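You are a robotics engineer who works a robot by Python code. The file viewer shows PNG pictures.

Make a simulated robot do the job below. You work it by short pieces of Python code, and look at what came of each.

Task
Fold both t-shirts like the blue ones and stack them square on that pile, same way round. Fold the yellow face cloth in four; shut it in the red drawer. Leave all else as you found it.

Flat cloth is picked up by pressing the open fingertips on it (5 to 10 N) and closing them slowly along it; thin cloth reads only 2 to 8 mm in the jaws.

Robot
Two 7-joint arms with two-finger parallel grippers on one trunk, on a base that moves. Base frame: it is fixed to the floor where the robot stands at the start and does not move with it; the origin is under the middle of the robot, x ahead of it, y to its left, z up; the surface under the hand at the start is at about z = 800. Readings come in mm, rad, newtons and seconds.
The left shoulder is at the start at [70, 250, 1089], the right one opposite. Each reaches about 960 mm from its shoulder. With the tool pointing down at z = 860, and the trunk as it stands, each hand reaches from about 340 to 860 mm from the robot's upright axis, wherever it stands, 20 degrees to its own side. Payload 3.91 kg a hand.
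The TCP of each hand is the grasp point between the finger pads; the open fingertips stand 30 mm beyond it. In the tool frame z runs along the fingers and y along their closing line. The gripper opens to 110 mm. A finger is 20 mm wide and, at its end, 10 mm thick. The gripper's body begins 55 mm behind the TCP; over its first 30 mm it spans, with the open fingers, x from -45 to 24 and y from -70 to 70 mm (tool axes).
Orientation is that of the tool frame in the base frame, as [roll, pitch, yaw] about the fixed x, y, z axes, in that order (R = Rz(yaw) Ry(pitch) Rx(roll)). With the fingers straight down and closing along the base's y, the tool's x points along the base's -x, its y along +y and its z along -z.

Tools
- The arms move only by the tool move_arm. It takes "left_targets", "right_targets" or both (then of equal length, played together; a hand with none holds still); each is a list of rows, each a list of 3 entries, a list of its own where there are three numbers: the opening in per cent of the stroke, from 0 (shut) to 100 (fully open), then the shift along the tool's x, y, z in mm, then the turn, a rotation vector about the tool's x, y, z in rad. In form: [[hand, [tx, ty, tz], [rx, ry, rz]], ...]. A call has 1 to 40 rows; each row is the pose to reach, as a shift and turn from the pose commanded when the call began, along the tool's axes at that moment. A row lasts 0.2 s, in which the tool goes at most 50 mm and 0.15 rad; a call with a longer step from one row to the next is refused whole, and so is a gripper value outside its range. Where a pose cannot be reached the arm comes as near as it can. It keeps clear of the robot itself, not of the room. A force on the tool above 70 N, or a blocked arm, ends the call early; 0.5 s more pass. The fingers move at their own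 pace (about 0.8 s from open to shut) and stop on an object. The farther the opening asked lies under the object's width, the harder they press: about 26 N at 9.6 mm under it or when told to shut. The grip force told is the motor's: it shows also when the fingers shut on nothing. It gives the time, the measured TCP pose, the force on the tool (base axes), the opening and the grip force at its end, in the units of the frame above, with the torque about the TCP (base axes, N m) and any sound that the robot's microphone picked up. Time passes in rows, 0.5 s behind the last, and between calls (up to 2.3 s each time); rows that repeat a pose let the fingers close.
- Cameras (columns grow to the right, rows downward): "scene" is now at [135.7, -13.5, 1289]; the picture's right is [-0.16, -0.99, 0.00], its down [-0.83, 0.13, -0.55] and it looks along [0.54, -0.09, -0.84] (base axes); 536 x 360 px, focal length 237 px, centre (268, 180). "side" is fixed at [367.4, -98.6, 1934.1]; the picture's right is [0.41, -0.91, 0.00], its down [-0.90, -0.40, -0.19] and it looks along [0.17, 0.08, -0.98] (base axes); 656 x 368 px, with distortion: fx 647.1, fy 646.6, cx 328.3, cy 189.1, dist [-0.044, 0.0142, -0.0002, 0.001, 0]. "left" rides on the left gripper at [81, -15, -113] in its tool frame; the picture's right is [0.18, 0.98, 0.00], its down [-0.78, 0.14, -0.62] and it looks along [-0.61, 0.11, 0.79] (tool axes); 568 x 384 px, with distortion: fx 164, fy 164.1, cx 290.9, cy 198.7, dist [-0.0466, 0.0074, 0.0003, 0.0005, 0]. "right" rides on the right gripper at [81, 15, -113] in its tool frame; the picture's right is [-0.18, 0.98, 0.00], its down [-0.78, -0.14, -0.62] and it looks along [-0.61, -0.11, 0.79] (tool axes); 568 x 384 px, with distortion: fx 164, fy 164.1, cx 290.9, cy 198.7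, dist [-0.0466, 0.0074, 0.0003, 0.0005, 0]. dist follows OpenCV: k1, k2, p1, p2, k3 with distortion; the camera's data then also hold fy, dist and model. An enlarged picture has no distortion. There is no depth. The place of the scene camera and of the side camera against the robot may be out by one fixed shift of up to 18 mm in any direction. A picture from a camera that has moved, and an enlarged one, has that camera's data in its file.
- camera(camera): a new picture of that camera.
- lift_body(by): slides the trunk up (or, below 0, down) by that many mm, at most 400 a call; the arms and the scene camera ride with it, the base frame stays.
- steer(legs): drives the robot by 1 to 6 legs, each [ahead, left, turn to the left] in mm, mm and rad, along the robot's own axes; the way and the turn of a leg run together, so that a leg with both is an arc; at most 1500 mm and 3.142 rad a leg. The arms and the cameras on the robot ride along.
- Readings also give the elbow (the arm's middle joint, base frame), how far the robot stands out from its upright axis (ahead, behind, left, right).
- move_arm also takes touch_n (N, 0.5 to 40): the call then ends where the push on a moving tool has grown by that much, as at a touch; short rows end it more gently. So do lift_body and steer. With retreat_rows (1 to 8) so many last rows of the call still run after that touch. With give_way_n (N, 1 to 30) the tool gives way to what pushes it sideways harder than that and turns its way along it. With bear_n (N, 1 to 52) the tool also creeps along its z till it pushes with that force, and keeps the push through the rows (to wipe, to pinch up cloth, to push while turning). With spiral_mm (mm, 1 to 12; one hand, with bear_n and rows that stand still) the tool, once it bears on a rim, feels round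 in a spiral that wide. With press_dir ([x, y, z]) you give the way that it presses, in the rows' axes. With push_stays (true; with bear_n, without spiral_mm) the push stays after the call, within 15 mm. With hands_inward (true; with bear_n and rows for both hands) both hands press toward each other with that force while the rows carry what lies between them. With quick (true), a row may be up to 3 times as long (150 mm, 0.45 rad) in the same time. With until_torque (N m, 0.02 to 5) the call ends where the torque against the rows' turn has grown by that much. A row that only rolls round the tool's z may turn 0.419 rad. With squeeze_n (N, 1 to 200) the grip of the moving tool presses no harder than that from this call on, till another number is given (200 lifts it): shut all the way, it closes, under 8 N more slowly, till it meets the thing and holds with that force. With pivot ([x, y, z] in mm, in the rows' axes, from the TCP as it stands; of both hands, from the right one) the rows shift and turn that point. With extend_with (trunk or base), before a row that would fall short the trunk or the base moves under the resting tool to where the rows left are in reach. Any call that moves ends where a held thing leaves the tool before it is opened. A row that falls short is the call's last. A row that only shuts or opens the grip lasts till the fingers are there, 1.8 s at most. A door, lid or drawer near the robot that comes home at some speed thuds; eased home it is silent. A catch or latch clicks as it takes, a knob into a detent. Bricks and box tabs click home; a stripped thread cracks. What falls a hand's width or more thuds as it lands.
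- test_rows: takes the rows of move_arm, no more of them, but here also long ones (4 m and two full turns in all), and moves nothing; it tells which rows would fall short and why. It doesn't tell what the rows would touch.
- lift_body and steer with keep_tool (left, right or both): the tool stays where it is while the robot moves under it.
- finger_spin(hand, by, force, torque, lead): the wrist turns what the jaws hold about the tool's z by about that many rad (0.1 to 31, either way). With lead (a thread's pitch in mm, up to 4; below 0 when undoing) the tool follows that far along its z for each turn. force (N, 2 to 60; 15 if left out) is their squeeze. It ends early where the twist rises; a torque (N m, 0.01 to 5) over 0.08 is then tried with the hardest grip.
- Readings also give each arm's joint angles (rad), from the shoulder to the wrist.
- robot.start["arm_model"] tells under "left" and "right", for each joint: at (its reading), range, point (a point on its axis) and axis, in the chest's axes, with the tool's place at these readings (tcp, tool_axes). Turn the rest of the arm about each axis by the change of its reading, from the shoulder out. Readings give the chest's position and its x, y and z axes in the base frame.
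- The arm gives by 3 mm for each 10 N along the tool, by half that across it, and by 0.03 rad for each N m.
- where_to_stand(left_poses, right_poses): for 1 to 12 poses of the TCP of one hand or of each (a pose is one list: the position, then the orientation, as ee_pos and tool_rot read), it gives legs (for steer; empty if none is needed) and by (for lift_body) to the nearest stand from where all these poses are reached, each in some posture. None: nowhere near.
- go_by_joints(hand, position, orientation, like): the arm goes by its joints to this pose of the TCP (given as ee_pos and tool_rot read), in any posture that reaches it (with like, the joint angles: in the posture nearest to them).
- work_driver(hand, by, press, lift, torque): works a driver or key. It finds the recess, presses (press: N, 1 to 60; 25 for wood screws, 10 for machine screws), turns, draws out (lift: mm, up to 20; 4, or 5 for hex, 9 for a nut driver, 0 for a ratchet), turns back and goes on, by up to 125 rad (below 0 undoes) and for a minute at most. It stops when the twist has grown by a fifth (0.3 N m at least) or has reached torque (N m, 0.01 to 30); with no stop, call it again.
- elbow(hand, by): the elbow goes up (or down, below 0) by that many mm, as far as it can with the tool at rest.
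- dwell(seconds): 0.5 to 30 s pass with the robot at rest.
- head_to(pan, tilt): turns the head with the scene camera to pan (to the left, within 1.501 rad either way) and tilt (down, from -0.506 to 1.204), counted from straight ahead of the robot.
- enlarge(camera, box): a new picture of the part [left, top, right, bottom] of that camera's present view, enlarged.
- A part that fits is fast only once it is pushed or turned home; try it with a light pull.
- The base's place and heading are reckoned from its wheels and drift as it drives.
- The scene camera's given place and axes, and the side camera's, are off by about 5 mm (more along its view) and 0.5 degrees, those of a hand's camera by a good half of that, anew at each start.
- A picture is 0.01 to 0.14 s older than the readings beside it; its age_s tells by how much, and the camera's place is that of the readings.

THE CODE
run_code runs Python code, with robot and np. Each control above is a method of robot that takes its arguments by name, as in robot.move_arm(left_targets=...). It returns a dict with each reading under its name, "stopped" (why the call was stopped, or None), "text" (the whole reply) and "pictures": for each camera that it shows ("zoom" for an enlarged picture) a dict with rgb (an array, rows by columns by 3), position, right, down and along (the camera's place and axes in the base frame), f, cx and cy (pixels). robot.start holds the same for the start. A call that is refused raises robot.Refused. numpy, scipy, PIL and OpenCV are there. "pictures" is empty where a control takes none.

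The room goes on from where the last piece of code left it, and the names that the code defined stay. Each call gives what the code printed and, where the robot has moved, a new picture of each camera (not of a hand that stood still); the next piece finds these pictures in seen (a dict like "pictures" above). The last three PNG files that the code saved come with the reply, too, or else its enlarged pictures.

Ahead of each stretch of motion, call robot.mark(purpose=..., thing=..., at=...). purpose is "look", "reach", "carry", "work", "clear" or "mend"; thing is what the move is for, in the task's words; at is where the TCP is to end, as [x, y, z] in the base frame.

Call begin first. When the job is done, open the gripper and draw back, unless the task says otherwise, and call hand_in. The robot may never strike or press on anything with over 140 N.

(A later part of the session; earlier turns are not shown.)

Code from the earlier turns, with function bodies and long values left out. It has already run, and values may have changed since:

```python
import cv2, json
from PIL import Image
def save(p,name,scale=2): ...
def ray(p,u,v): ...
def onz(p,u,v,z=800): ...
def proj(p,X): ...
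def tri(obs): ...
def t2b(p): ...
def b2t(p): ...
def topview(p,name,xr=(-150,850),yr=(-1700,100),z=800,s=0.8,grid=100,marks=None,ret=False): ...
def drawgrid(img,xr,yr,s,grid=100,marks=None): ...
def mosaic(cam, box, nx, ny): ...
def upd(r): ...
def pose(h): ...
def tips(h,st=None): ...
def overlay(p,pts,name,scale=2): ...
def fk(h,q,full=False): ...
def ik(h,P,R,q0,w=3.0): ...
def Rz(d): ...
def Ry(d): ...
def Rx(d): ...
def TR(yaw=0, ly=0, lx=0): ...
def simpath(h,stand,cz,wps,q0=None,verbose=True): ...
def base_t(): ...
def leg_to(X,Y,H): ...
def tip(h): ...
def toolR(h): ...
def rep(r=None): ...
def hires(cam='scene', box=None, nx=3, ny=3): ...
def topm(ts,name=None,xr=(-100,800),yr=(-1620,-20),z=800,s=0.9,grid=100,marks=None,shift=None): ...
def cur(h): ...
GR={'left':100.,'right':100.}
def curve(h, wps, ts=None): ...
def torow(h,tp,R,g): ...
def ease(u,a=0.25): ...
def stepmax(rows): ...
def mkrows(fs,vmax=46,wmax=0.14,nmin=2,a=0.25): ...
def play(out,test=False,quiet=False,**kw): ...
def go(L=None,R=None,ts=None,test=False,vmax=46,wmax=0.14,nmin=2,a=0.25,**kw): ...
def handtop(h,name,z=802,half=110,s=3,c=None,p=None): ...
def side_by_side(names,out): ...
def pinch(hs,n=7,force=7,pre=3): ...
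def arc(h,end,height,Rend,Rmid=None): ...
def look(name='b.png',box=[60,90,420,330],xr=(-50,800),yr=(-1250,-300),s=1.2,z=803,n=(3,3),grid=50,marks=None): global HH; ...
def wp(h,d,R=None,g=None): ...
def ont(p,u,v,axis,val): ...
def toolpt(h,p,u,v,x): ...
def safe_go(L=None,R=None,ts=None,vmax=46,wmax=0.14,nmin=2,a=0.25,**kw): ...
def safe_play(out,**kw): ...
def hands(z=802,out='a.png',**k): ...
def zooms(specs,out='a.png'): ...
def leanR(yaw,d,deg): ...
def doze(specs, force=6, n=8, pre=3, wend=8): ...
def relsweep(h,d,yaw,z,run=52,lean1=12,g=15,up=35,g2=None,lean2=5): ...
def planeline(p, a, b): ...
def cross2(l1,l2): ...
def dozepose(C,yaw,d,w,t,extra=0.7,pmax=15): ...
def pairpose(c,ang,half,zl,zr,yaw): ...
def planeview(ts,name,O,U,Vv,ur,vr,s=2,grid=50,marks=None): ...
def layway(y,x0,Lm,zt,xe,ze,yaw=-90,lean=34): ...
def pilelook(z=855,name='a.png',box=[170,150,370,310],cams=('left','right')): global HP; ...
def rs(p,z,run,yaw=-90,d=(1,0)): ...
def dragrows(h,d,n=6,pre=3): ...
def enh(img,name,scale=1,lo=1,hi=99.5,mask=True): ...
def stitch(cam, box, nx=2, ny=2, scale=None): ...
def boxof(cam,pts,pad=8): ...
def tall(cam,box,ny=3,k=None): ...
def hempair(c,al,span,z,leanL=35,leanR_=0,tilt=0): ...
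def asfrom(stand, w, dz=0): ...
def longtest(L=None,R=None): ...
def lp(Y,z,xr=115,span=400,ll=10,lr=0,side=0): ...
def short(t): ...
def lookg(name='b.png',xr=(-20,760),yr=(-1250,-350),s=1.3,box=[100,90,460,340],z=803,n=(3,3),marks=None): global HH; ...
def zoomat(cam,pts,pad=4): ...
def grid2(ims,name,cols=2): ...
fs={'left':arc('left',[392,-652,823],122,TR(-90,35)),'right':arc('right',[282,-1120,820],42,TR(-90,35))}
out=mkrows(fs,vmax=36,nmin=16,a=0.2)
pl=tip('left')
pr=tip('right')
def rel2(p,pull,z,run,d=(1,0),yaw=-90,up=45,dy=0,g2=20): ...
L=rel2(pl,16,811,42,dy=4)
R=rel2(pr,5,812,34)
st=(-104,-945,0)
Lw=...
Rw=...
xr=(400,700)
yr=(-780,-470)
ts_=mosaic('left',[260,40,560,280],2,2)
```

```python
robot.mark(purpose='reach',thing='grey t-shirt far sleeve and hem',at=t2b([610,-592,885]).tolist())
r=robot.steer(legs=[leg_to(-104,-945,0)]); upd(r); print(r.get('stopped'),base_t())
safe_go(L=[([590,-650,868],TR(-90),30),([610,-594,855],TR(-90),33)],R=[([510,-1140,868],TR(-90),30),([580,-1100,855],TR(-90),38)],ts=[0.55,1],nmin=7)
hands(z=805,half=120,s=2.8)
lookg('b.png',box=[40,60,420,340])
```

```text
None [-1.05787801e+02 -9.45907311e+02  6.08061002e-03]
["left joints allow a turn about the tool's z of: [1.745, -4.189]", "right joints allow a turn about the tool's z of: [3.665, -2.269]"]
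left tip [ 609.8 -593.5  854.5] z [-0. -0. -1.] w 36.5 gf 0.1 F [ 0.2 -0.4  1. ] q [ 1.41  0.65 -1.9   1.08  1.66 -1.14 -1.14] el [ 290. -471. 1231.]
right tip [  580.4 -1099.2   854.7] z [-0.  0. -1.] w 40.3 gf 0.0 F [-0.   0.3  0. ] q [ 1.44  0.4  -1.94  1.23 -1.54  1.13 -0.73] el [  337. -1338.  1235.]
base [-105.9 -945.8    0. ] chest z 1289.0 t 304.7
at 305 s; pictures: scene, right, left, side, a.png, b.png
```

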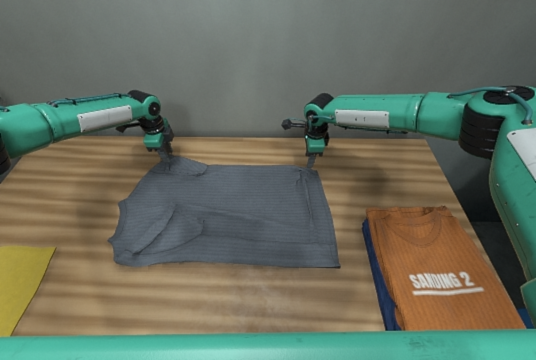

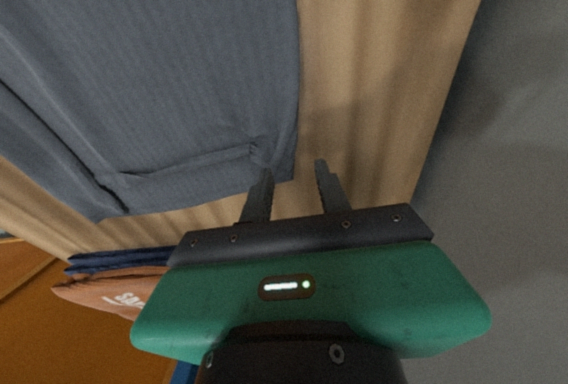

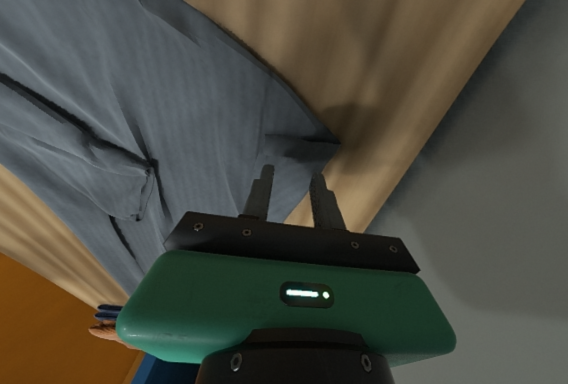

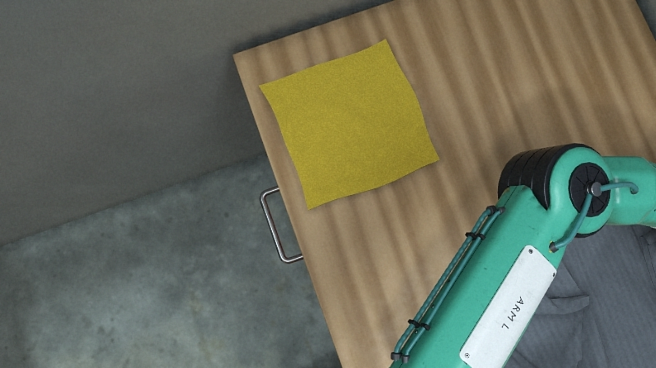

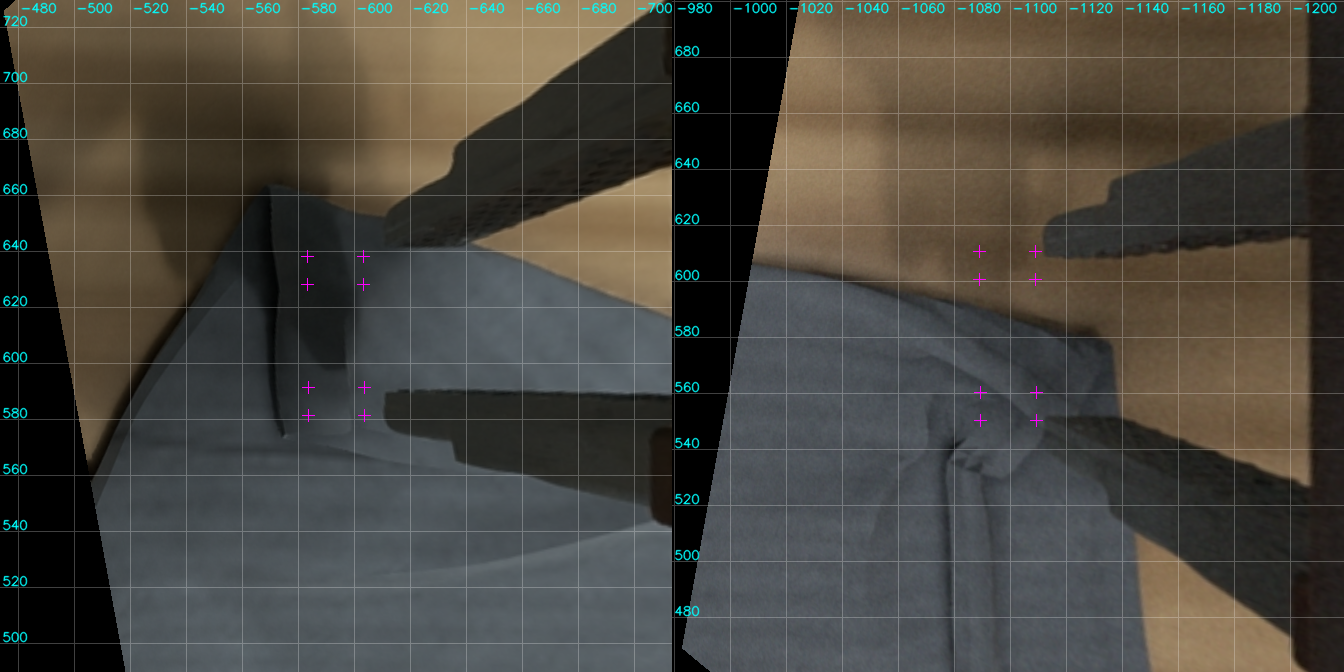

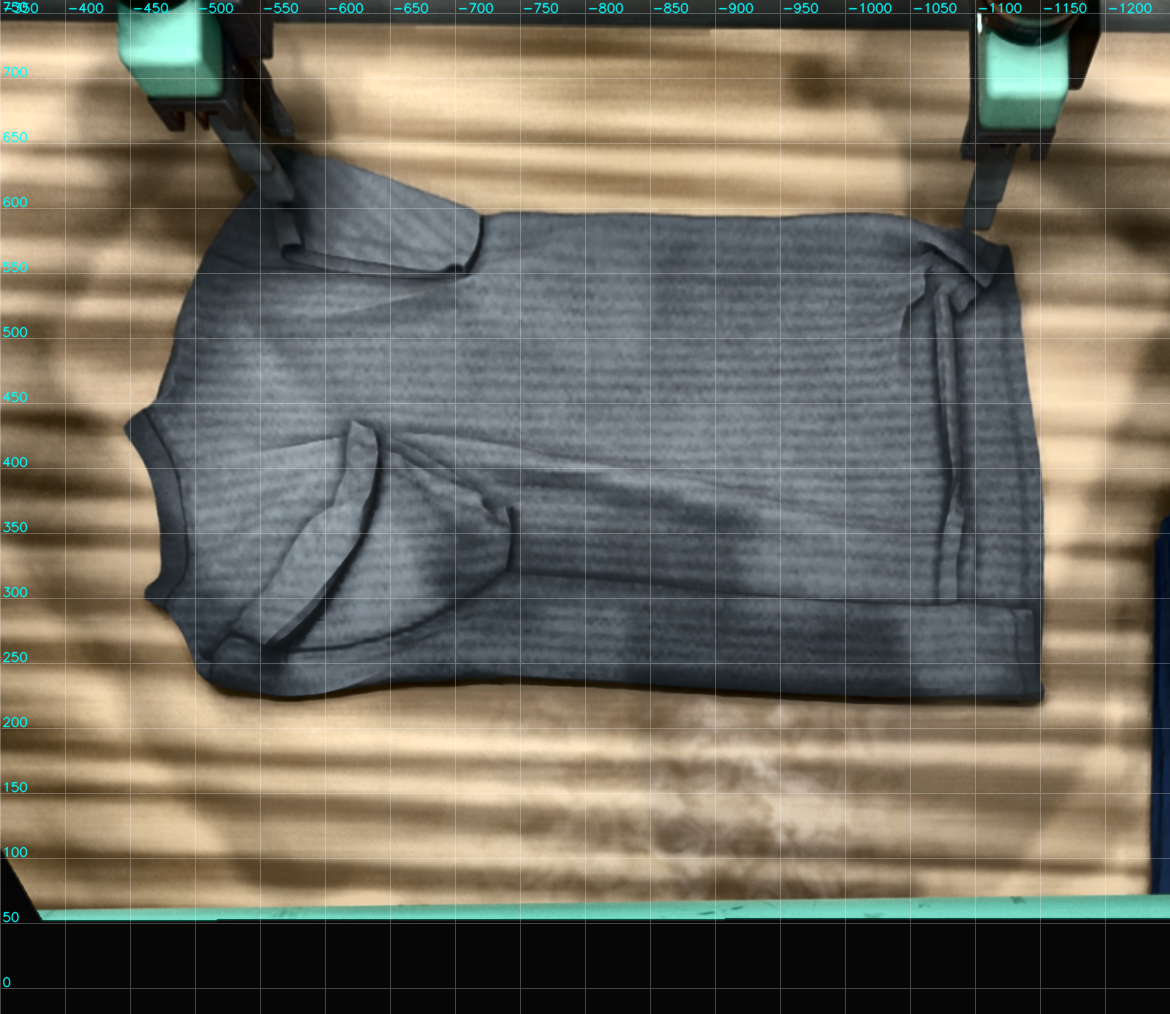

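```python
def dozerows(h,yaw,d,w0,t,n=7,pre=3,wend=7):
    p0=tip(h); C=p0-(dozepose([0,0,0],yaw,d,w0,t)[0])
    rows=[torow(h,*dozepose(C,yaw,d,w0,t))]*pre
    for i in range(n): rows.append(torow(h,*dozepose(C,yaw,d,w0+(wend-w0)*(i+1)/n,t)))
    last=rows[-1]; return rows+[[0,last[1],last[2]]]*2
def pinchrows(h,n=7,pre=3):
    g=GR[h]; return [[float(g),[0,0,0],[0,0,0]]]*pre+[[float(g+(6-g)*(i+1)/n),[0,0,0],[0,0,0]] for i in range(n)]+[[0,[0,0,0],[0,0,0]]]*2
spR=(-90,(1,0),38,4.2); wr=dozepose([562,-1108,810],*spR)
robot.mark(purpose='reach',thing='grey t-shirt far sleeve and hem',at=t2b([610,-591,835]).tolist())
safe_go(L=[([610,-591,825],TR(-90),32),([610,-591,811],TR(-90),32)],R=[(wr[0]+[0,0,14],wr[1],wr[2]),wr],ts=[0.65,1],nmin=5,quiet=True)
safe_play({'left':pinchrows('left'),'right':dozerows('right',*spR)},bear_n=6)
zooms([('left',[180,90,400,240]),('right',[180,90,400,240])])
```

```text
["left joints allow a turn about the tool's z of: [1.745, -4.189]", "right joints allow a turn about the tool's z of: [4.014, -1.92]"]
left tip [ 610.9 -590.8  807.9] z [ 0.  0. -1.] w 3.6 gf 18.7 F [0.8 0.3 7.2] q [ 1.34  0.6  -1.91  0.98  1.67 -1.07 -1.19] el [ 295. -487. 1204.]
right tip [  565.3 -1108.2   802.2] z [-0.25 -0.   -0.97] w 2.3 gf 14.3 F [ 1. -1.  6.] q [ 1.31  0.29 -1.9   0.91 -1.37  1.31 -0.98] el [  341. -1292.  1184.]
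base [-105.9 -945.8    0. ] chest z 1288.9 t 314.0
at 314 s; pictures: scene, right, left, side, a.png
```

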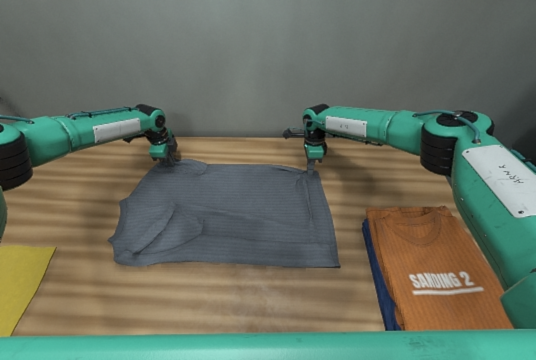

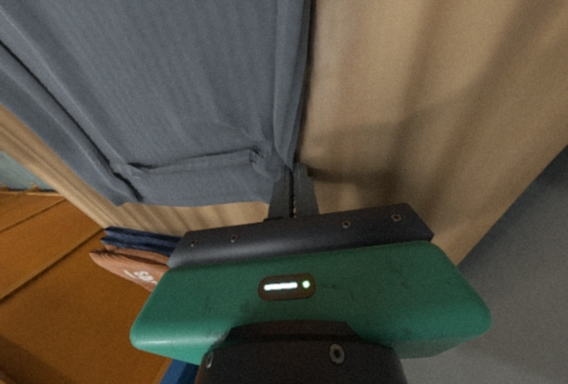

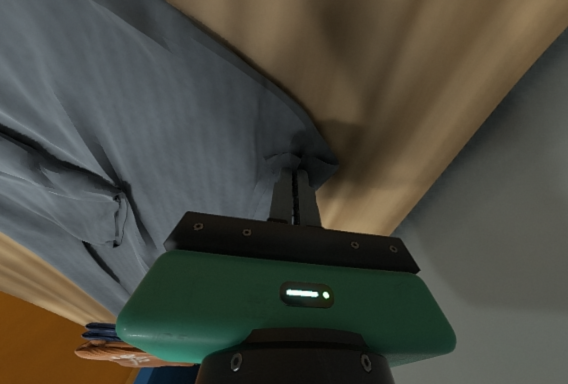

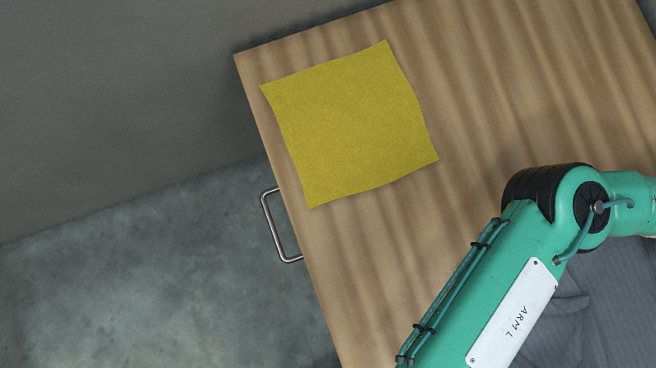

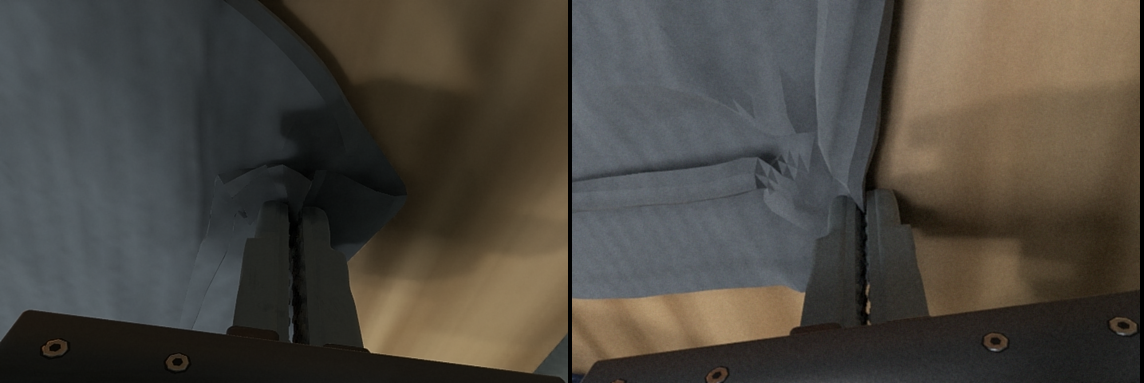

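```python
fs={'left':arc('left',[366,-606,826],104,TR(-90,-33)),'right':arc('right',[452,-1110,821],42,TR(-90,-35))}
out=mkrows(fs,vmax=36,nmin=16,a=0.2)
robot.mark(purpose='work',thing='grey t-shirt far side fold',at=t2b([350,-606,851]).tolist())
safe_play(out)
lookg('b.png',box=[40,60,420,340])
```

```text
["left joints allow a turn about the tool's z of: [3.316, -3.316]", "right joints allow a turn about the tool's z of: [3.142, -3.665]"]
left tip [ 365.3 -606.4  823.7] z [ 0.54 -0.01 -0.84] w 3.4 gf 18.5 F [ 0.2 -0.6  0.7] q [ 1.2   1.2  -2.06  2.14  0.22 -0.88  0.03] el [ 113. -331. 1222.]
right tip [  451.2 -1109.4   819.3] z [ 0.57  0.   -0.82] w 2.3 gf 13.7 F [0.4 0.6 0.2] q [ 1.31  0.65 -2.1   1.95 -2.77  1.1   0.27] el [  283. -1424.  1196.]
base [-105.9 -945.8    0. ] chest z 1289.8 t 318.1
at 318 s; pictures: scene, right, left, side, b.png
```

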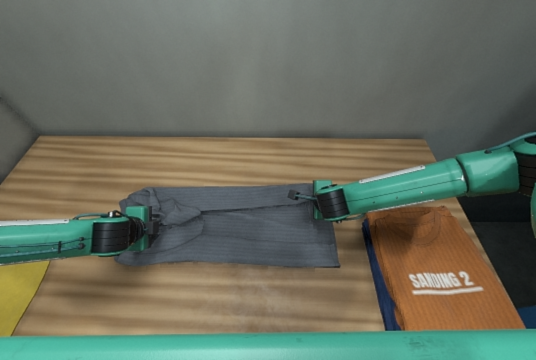

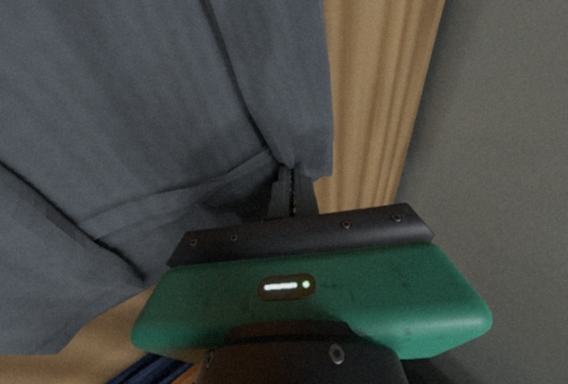

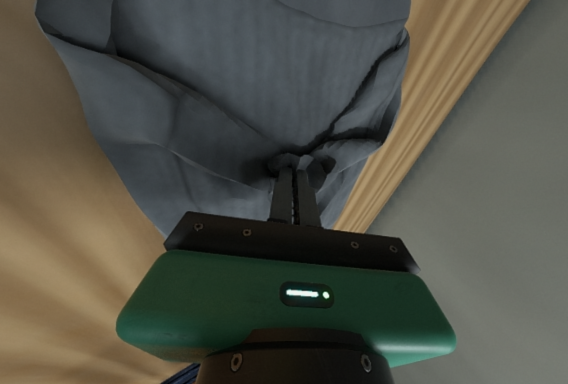

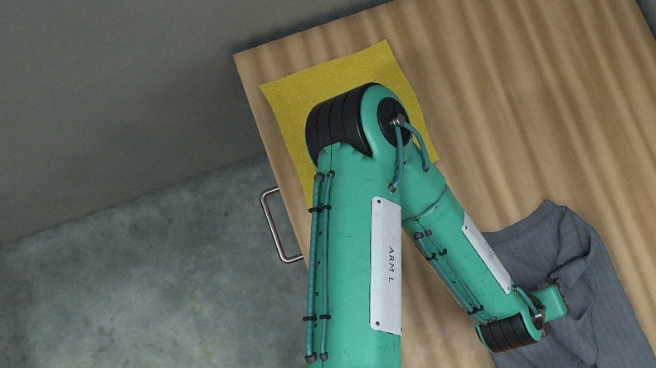

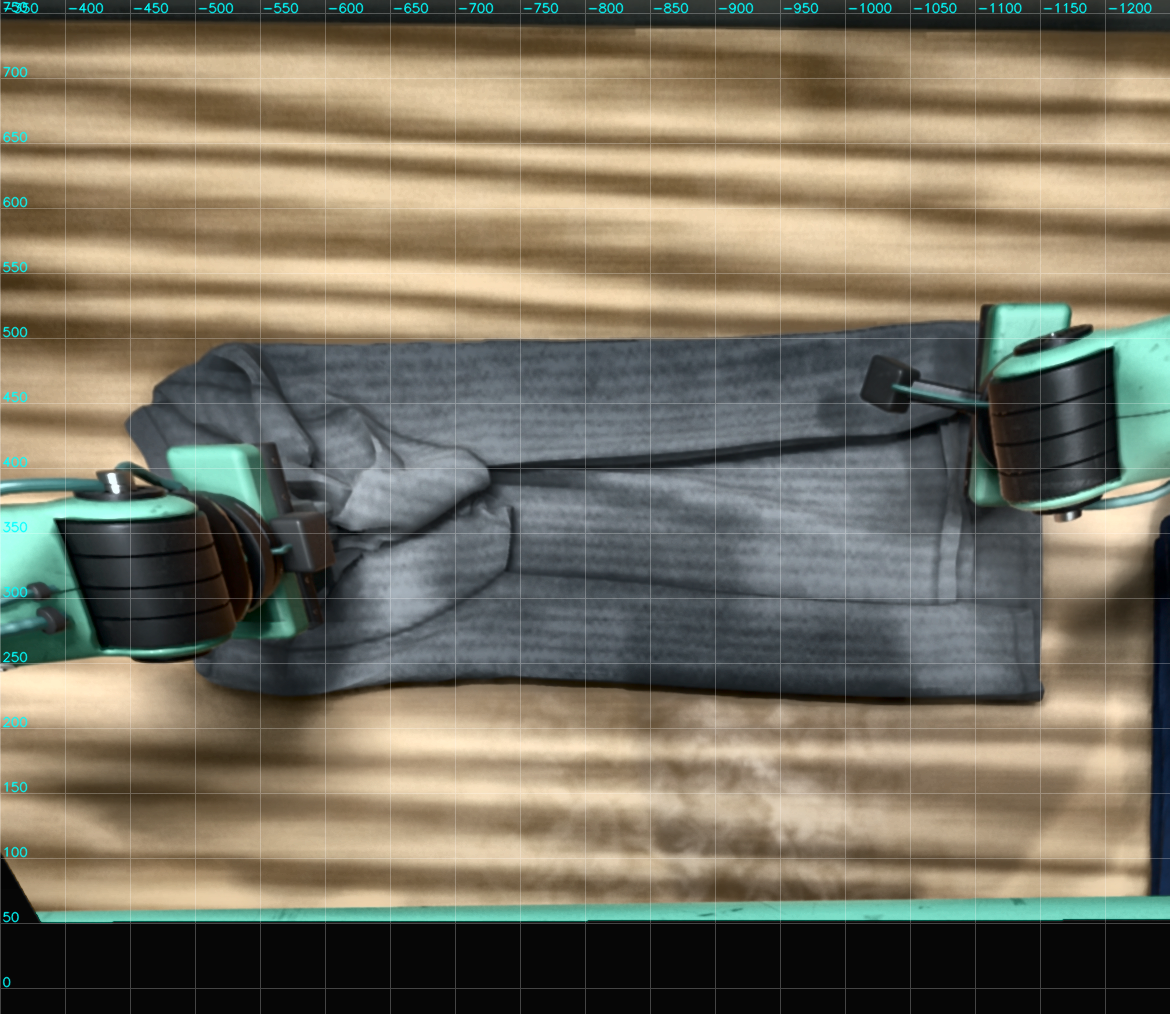

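```python
pts=[[220,-430,800],[520,-430,800],[220,-780,800],[520,-780,800]]
a=enh(zoomat('scene',pts)['rgb'],None); 
b=enh(robot.enlarge(camera='side',box=[480,190,656,368])['pictures']['zoom']['rgb'],None)
c=enh(robot.enlarge(camera='left',box=[170,20,450,230])['pictures']['zoom']['rgb'],None)
grid2([cv2.resize(x,None,fx=1.3,fy=1.3,interpolation=cv2.INTER_CUBIC) for x in (a,b,c)],'a.png',2)
```

```text
at 318 s; pictures: a.png
```

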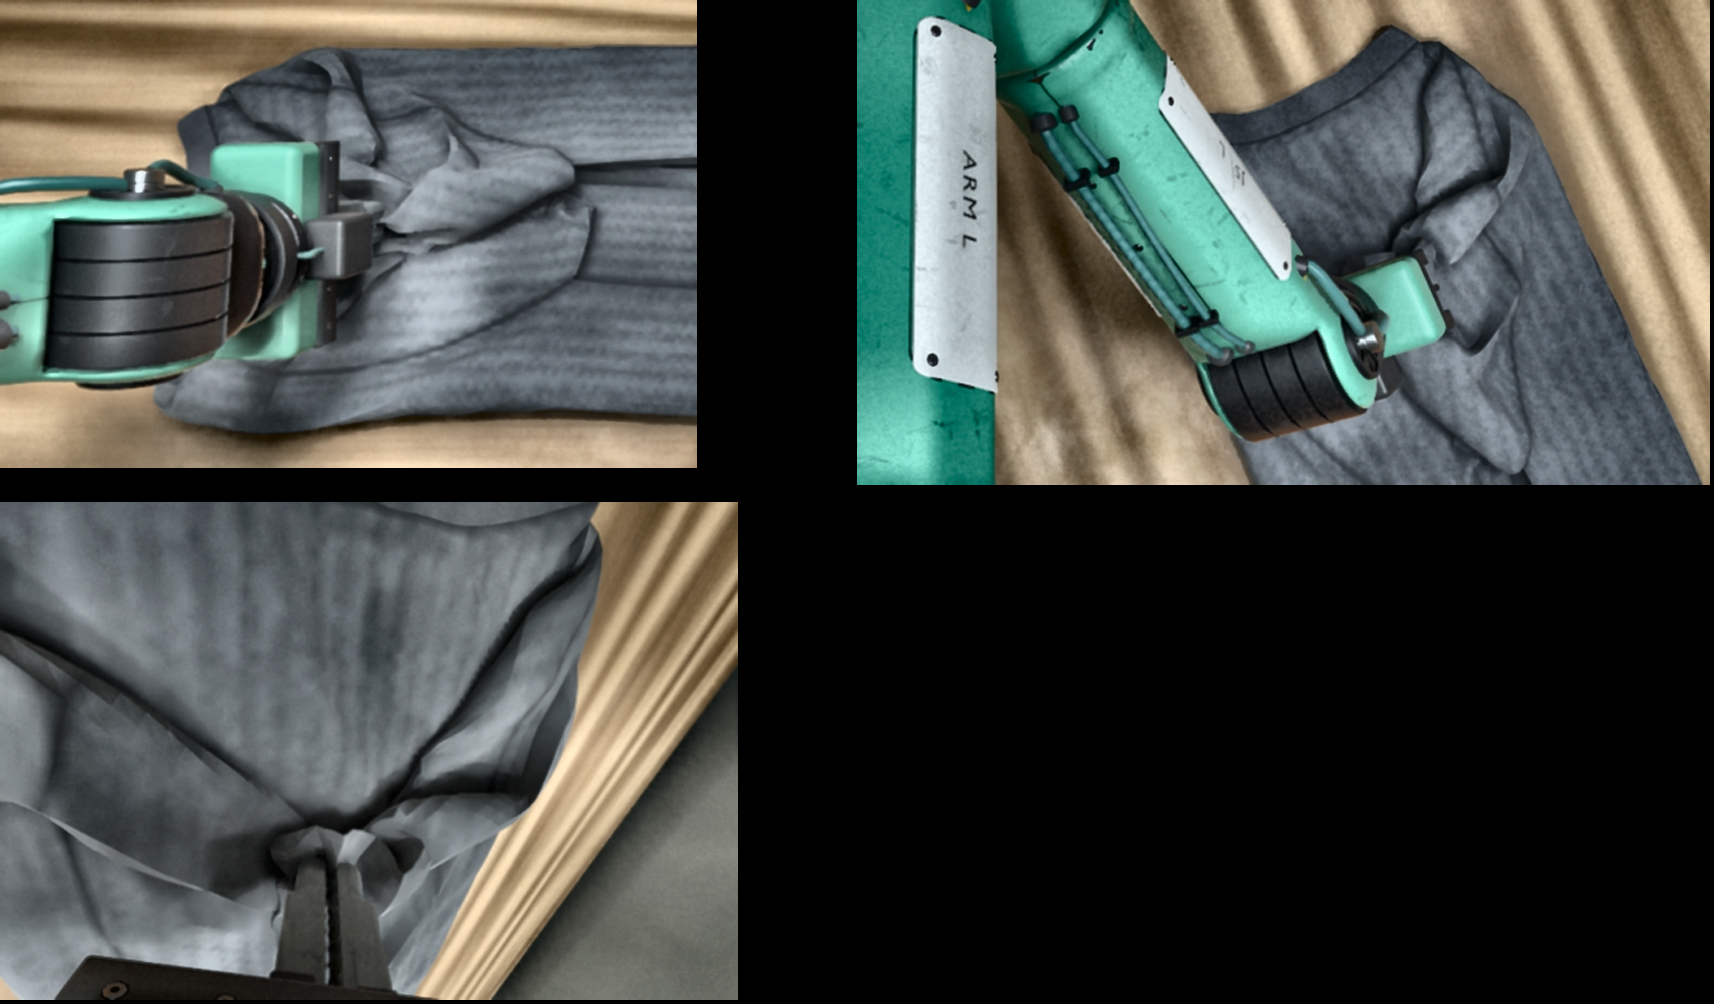

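```python
pl=tip('left'); pr=tip('right')
L=rel2(pl,1,816,32,d=(-1,0),up=60); R=rel2(pr,17,812,36,d=(-1,0),dy=-3,up=55)
robot.mark(purpose='clear',thing='grey t-shirt far side fold',at=t2b([320,-606,906]).tolist())
safe_go(L=L,R=R,ts=[0.16,0.36,0.52,0.72,1],nmin=13,a=0.12)
lookg('b.png',box=[40,60,420,340])
pts=[[220,-430,800],[520,-430,800],[220,-780,800],[520,-780,800]]
b=enh(robot.enlarge(camera='side',box=[480,190,656,368])['pictures']['zoom']['rgb'],None)
c=enh(robot.enlarge(camera='left',box=[170,20,500,260])['pictures']['zoom']['rgb'],None)
grid2([cv2.resize(x,None,fx=1.3,fy=1.3,interpolation=cv2.INTER_CUBIC) for x in (b,c)],'a.png',2)
```

```text
["left joints allow a turn about the tool's z of: [2.618, -3.491]", "right joints allow a turn about the tool's z of: [3.316, -2.967]"]
left tip [ 320.1 -607.1  874.9] z [ 0.08  0.   -1.  ] w 23.1 gf 0.2 F [ 0.4 -0.3  0.7] q [ 1.51  1.2  -2.11  2.17  1.11 -1.07 -0.46] el [ 125. -330. 1269.]
right tip [  385.9 -1112.2   866.9] z [ 0.07 -0.   -1.  ] w 22.7 gf 0.0 F [ 0.1  0.1 -0.2] q [ 1.53  0.66 -2.1   1.98 -1.93  1.08 -0.13] el [  292. -1429.  1266.]
base [-105.9 -945.8    0. ] chest z 1288.2 t 321.4
at 321 s; pictures: scene, right, left, side, b.png, a.png
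```

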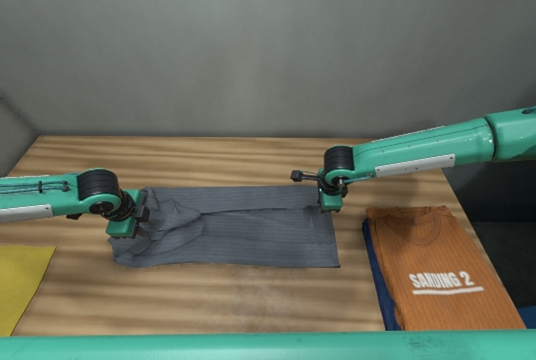

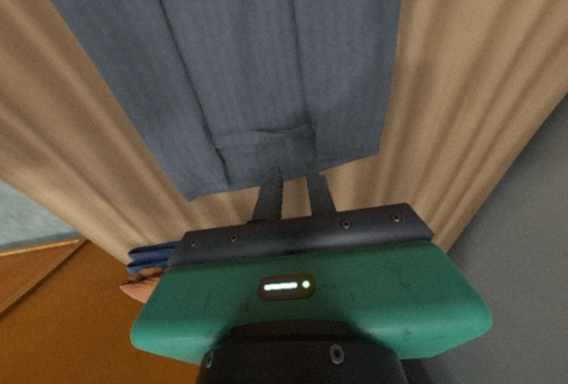

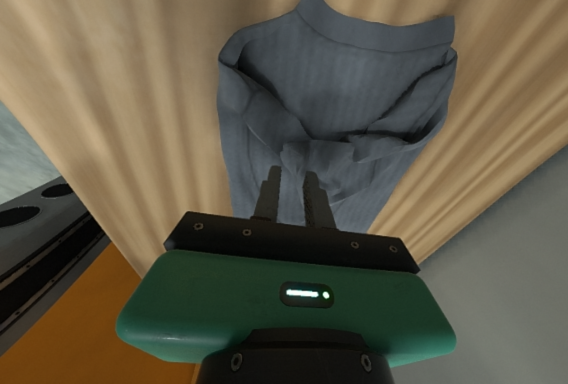

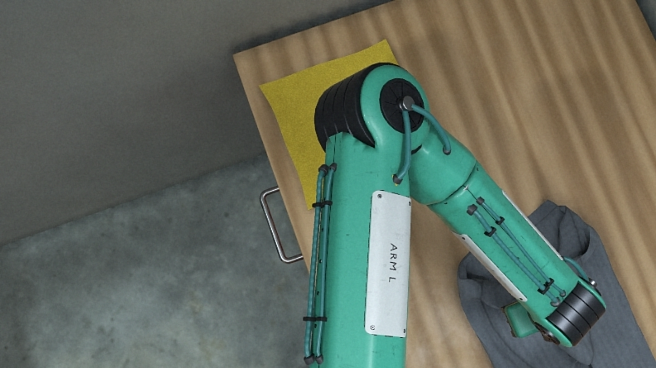

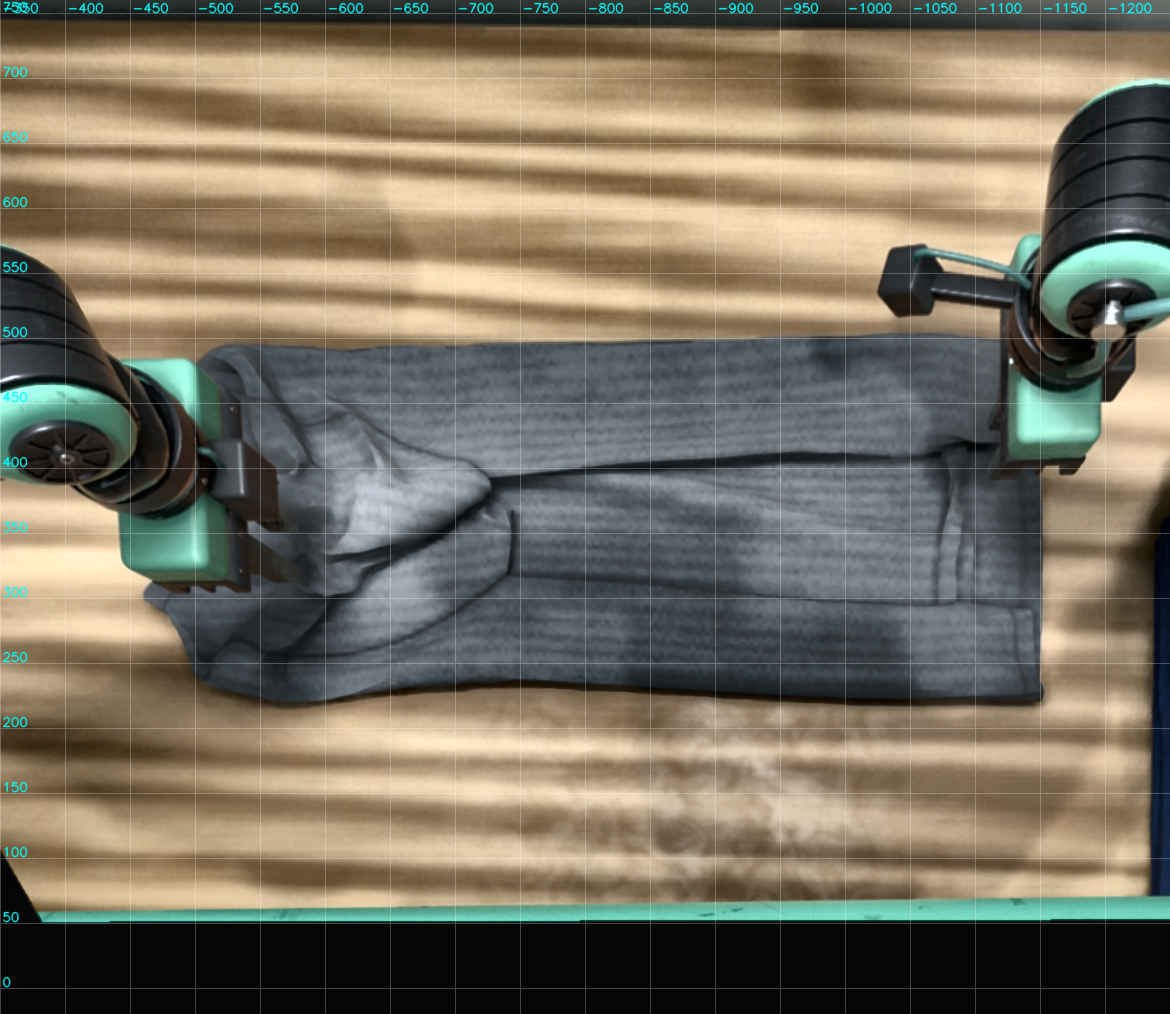

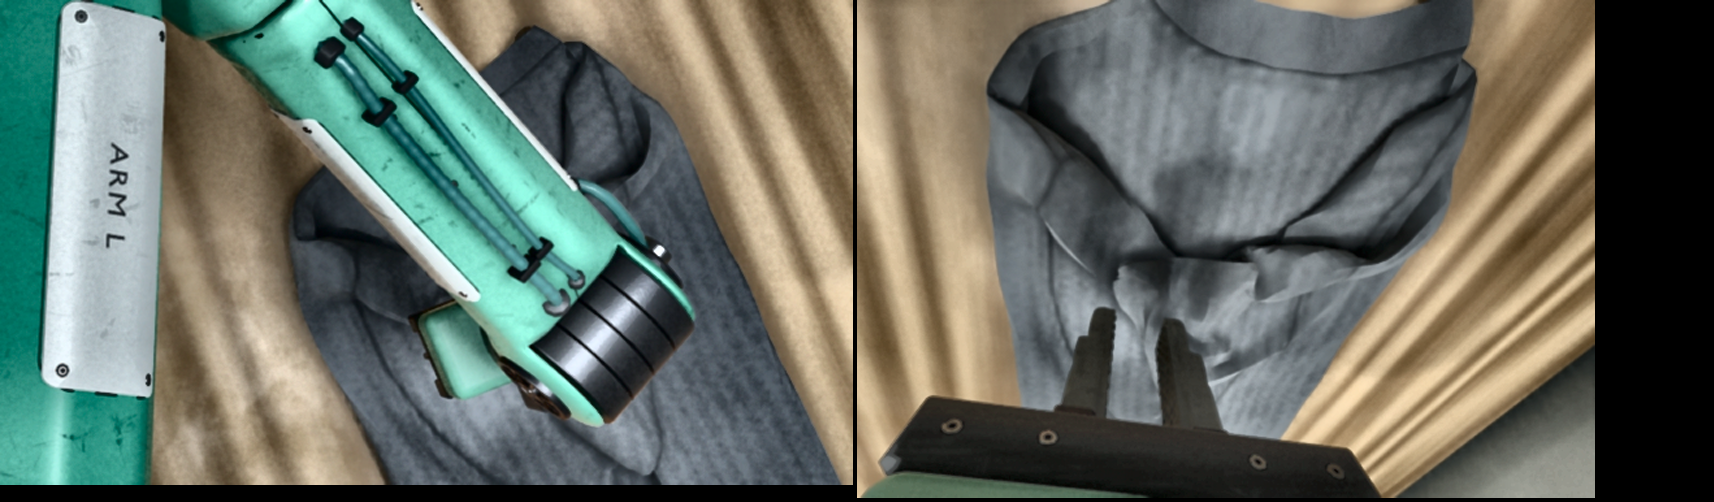

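```python
L=[([400,-800,905],TR(-125),40),([470,-1020,890],TR(-168),45),([482,-1118,858],TR(-180),45)]
R=[([320,-1130,885],TR(-125),40),([262,-1134,876],TR(-168),45),([250,-1134,858],TR(-180),45)]
ts=[0.36,0.75,1]
robot.mark(purpose='reach',thing='grey t-shirt hem',at=t2b([482,-1118,888]).tolist())
safe_go(L=L,R=R,ts=ts,nmin=14,a=0.2)
hands(z=803,half=120,s=2.8)
lookg('b.png',box=[40,60,420,340])
```

```text
["left joints allow a turn about the tool's z of: [1.047, -4.887]", "right joints allow a turn about the tool's z of: [1.571, -4.887]"]
left tip [  482.9 -1117.2   855.7] z [-0.    0.01 -1.  ] w 48.9 gf 0.1 F [ 0.1 -0.5  0.6] q [ 1.37 -0.21 -1.9   0.99  1.55 -1.23 -1.91] el [ 343. -797. 1204.]
right tip [  250.1 -1133.8   857.6] z [-0.  0. -1.] w 48.5 gf 0.0 F [-0.   0.4  0. ] q [ 1.29  0.84 -1.98  2.29 -2.14  1.26  1.59] el [  235. -1482.  1203.]
base [-105.9 -945.8    0. ] chest z 1288.5 t 326.2
at 326 s; pictures: scene, right, left, side, a.png, b.png
```

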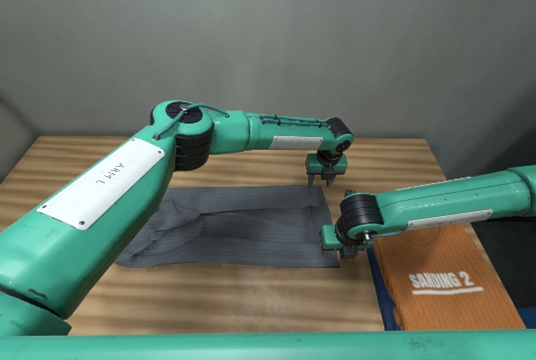

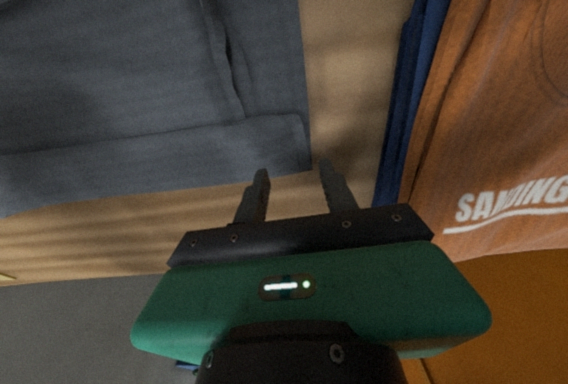

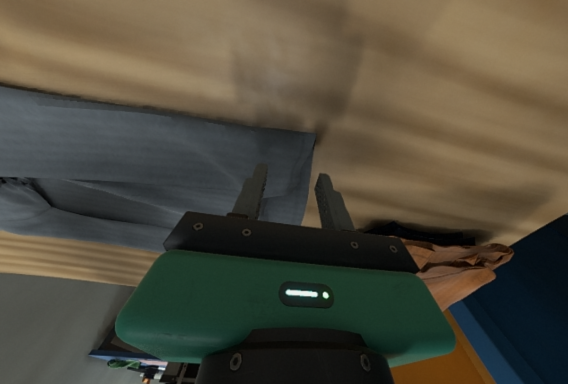

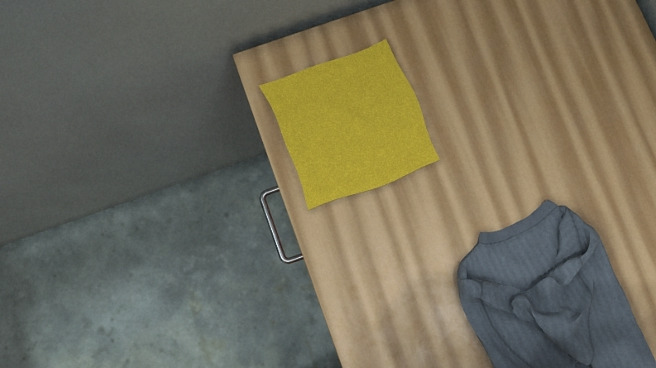

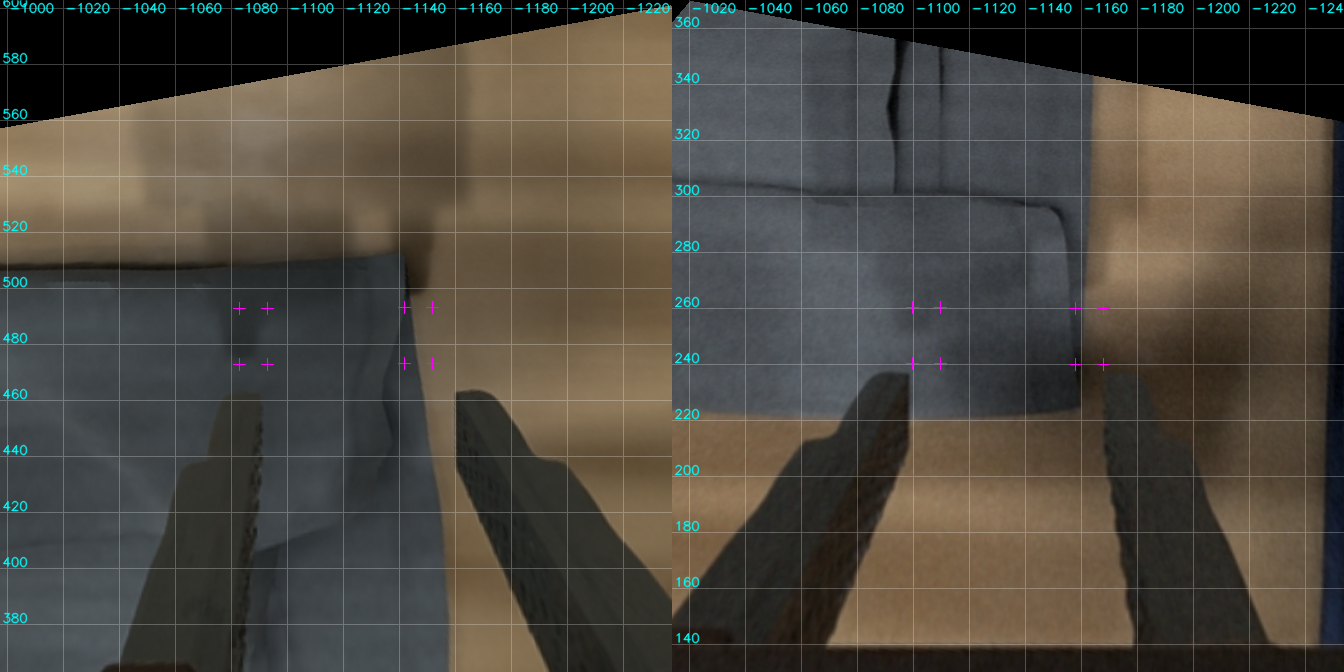

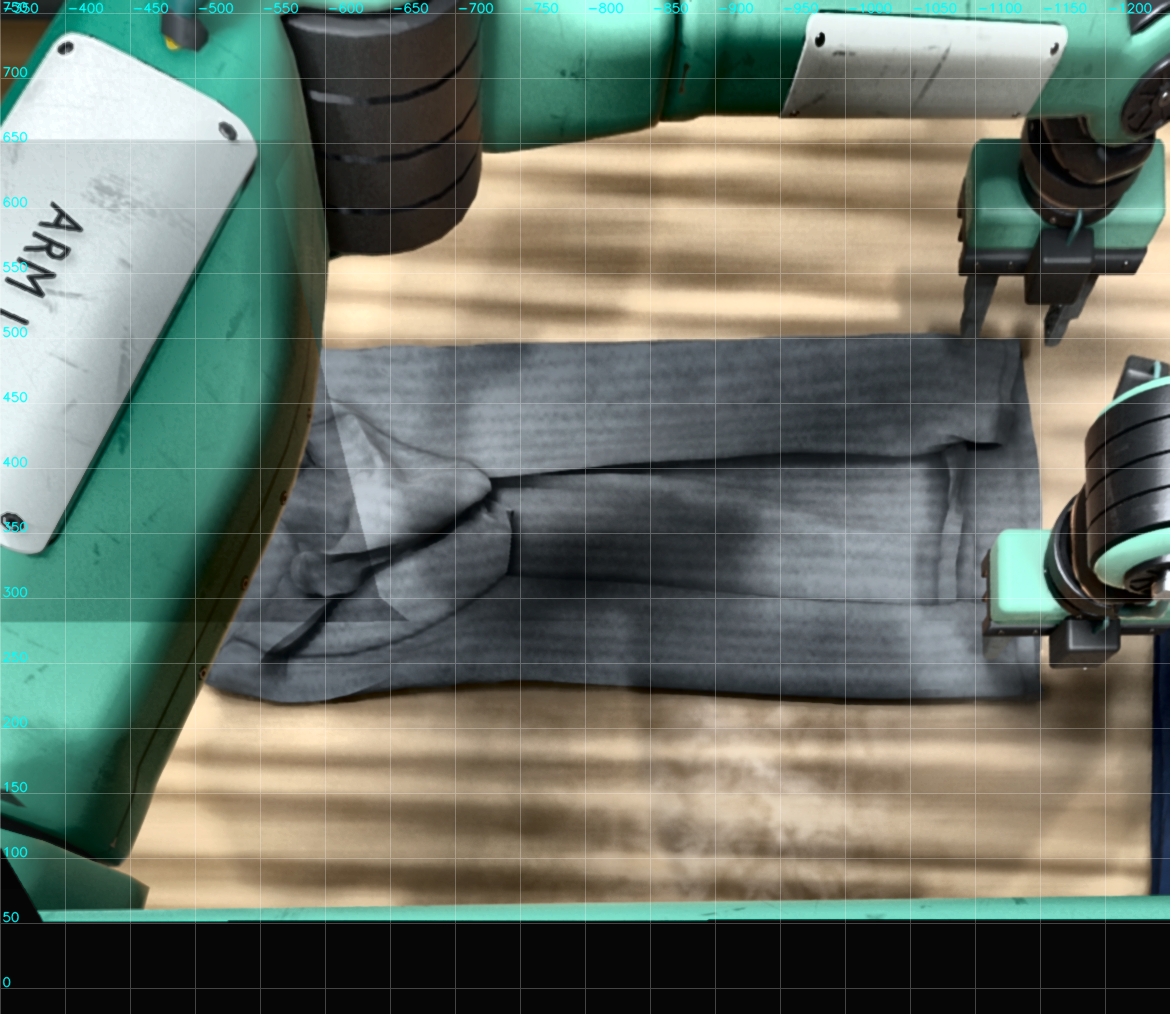

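```python
enh(robot.enlarge(camera='side',box=[440,185,656,368])['pictures']['zoom']['rgb'],'c.png',1.6)
sp={'left':(-180,(0,-1),50,4.0),'right':(-180,(0,-1),50,3.6)}
CL=[486,-1103,809]; CR=[245,-1118,809]
robot.mark(purpose='reach',thing='grey t-shirt hem',at=t2b([486,-1110,833]).tolist())
wl=dozepose(CL,*sp['left']); wr=dozepose(CR,*sp['right'])
safe_go(L=[(wl[0]+[0,0,14],wl[1],wl[2]),wl],R=[(wr[0]+[0,0,14],wr[1],wr[2]),wr],ts=[0.65,1],nmin=5,quiet=True)
doze(sp,force=6,n=8,wend=8)
zooms([('left',[180,90,400,240]),('right',[180,90,400,240])])
```

```text
["left joints allow a turn about the tool's z of: [0.873, -5.061]", "right joints allow a turn about the tool's z of: [1.745, -4.887]"]
left tip [  485.8 -1107.2   805.1] z [ 0.    0.23 -0.97] w 3.8 gf 26.0 F [ 0.5 -2.1  4.7] q [ 1.25 -0.38 -1.99  0.66  1.51 -1.36 -2.01] el [ 308. -863. 1169.]
right tip [  244.7 -1121.9   802.9] z [-0.    0.21 -0.98] w 4.0 gf 25.9 F [-1.3 -1.2  5.4] q [ 1.14  0.91 -1.97  2.19 -2.25  0.97  1.48] el [  200. -1501.  1174.]
base [-105.9 -945.8    0. ] chest z 1290.0 t 331.0
at 331 s; pictures: scene, right, left, side, c.png, a.png
```

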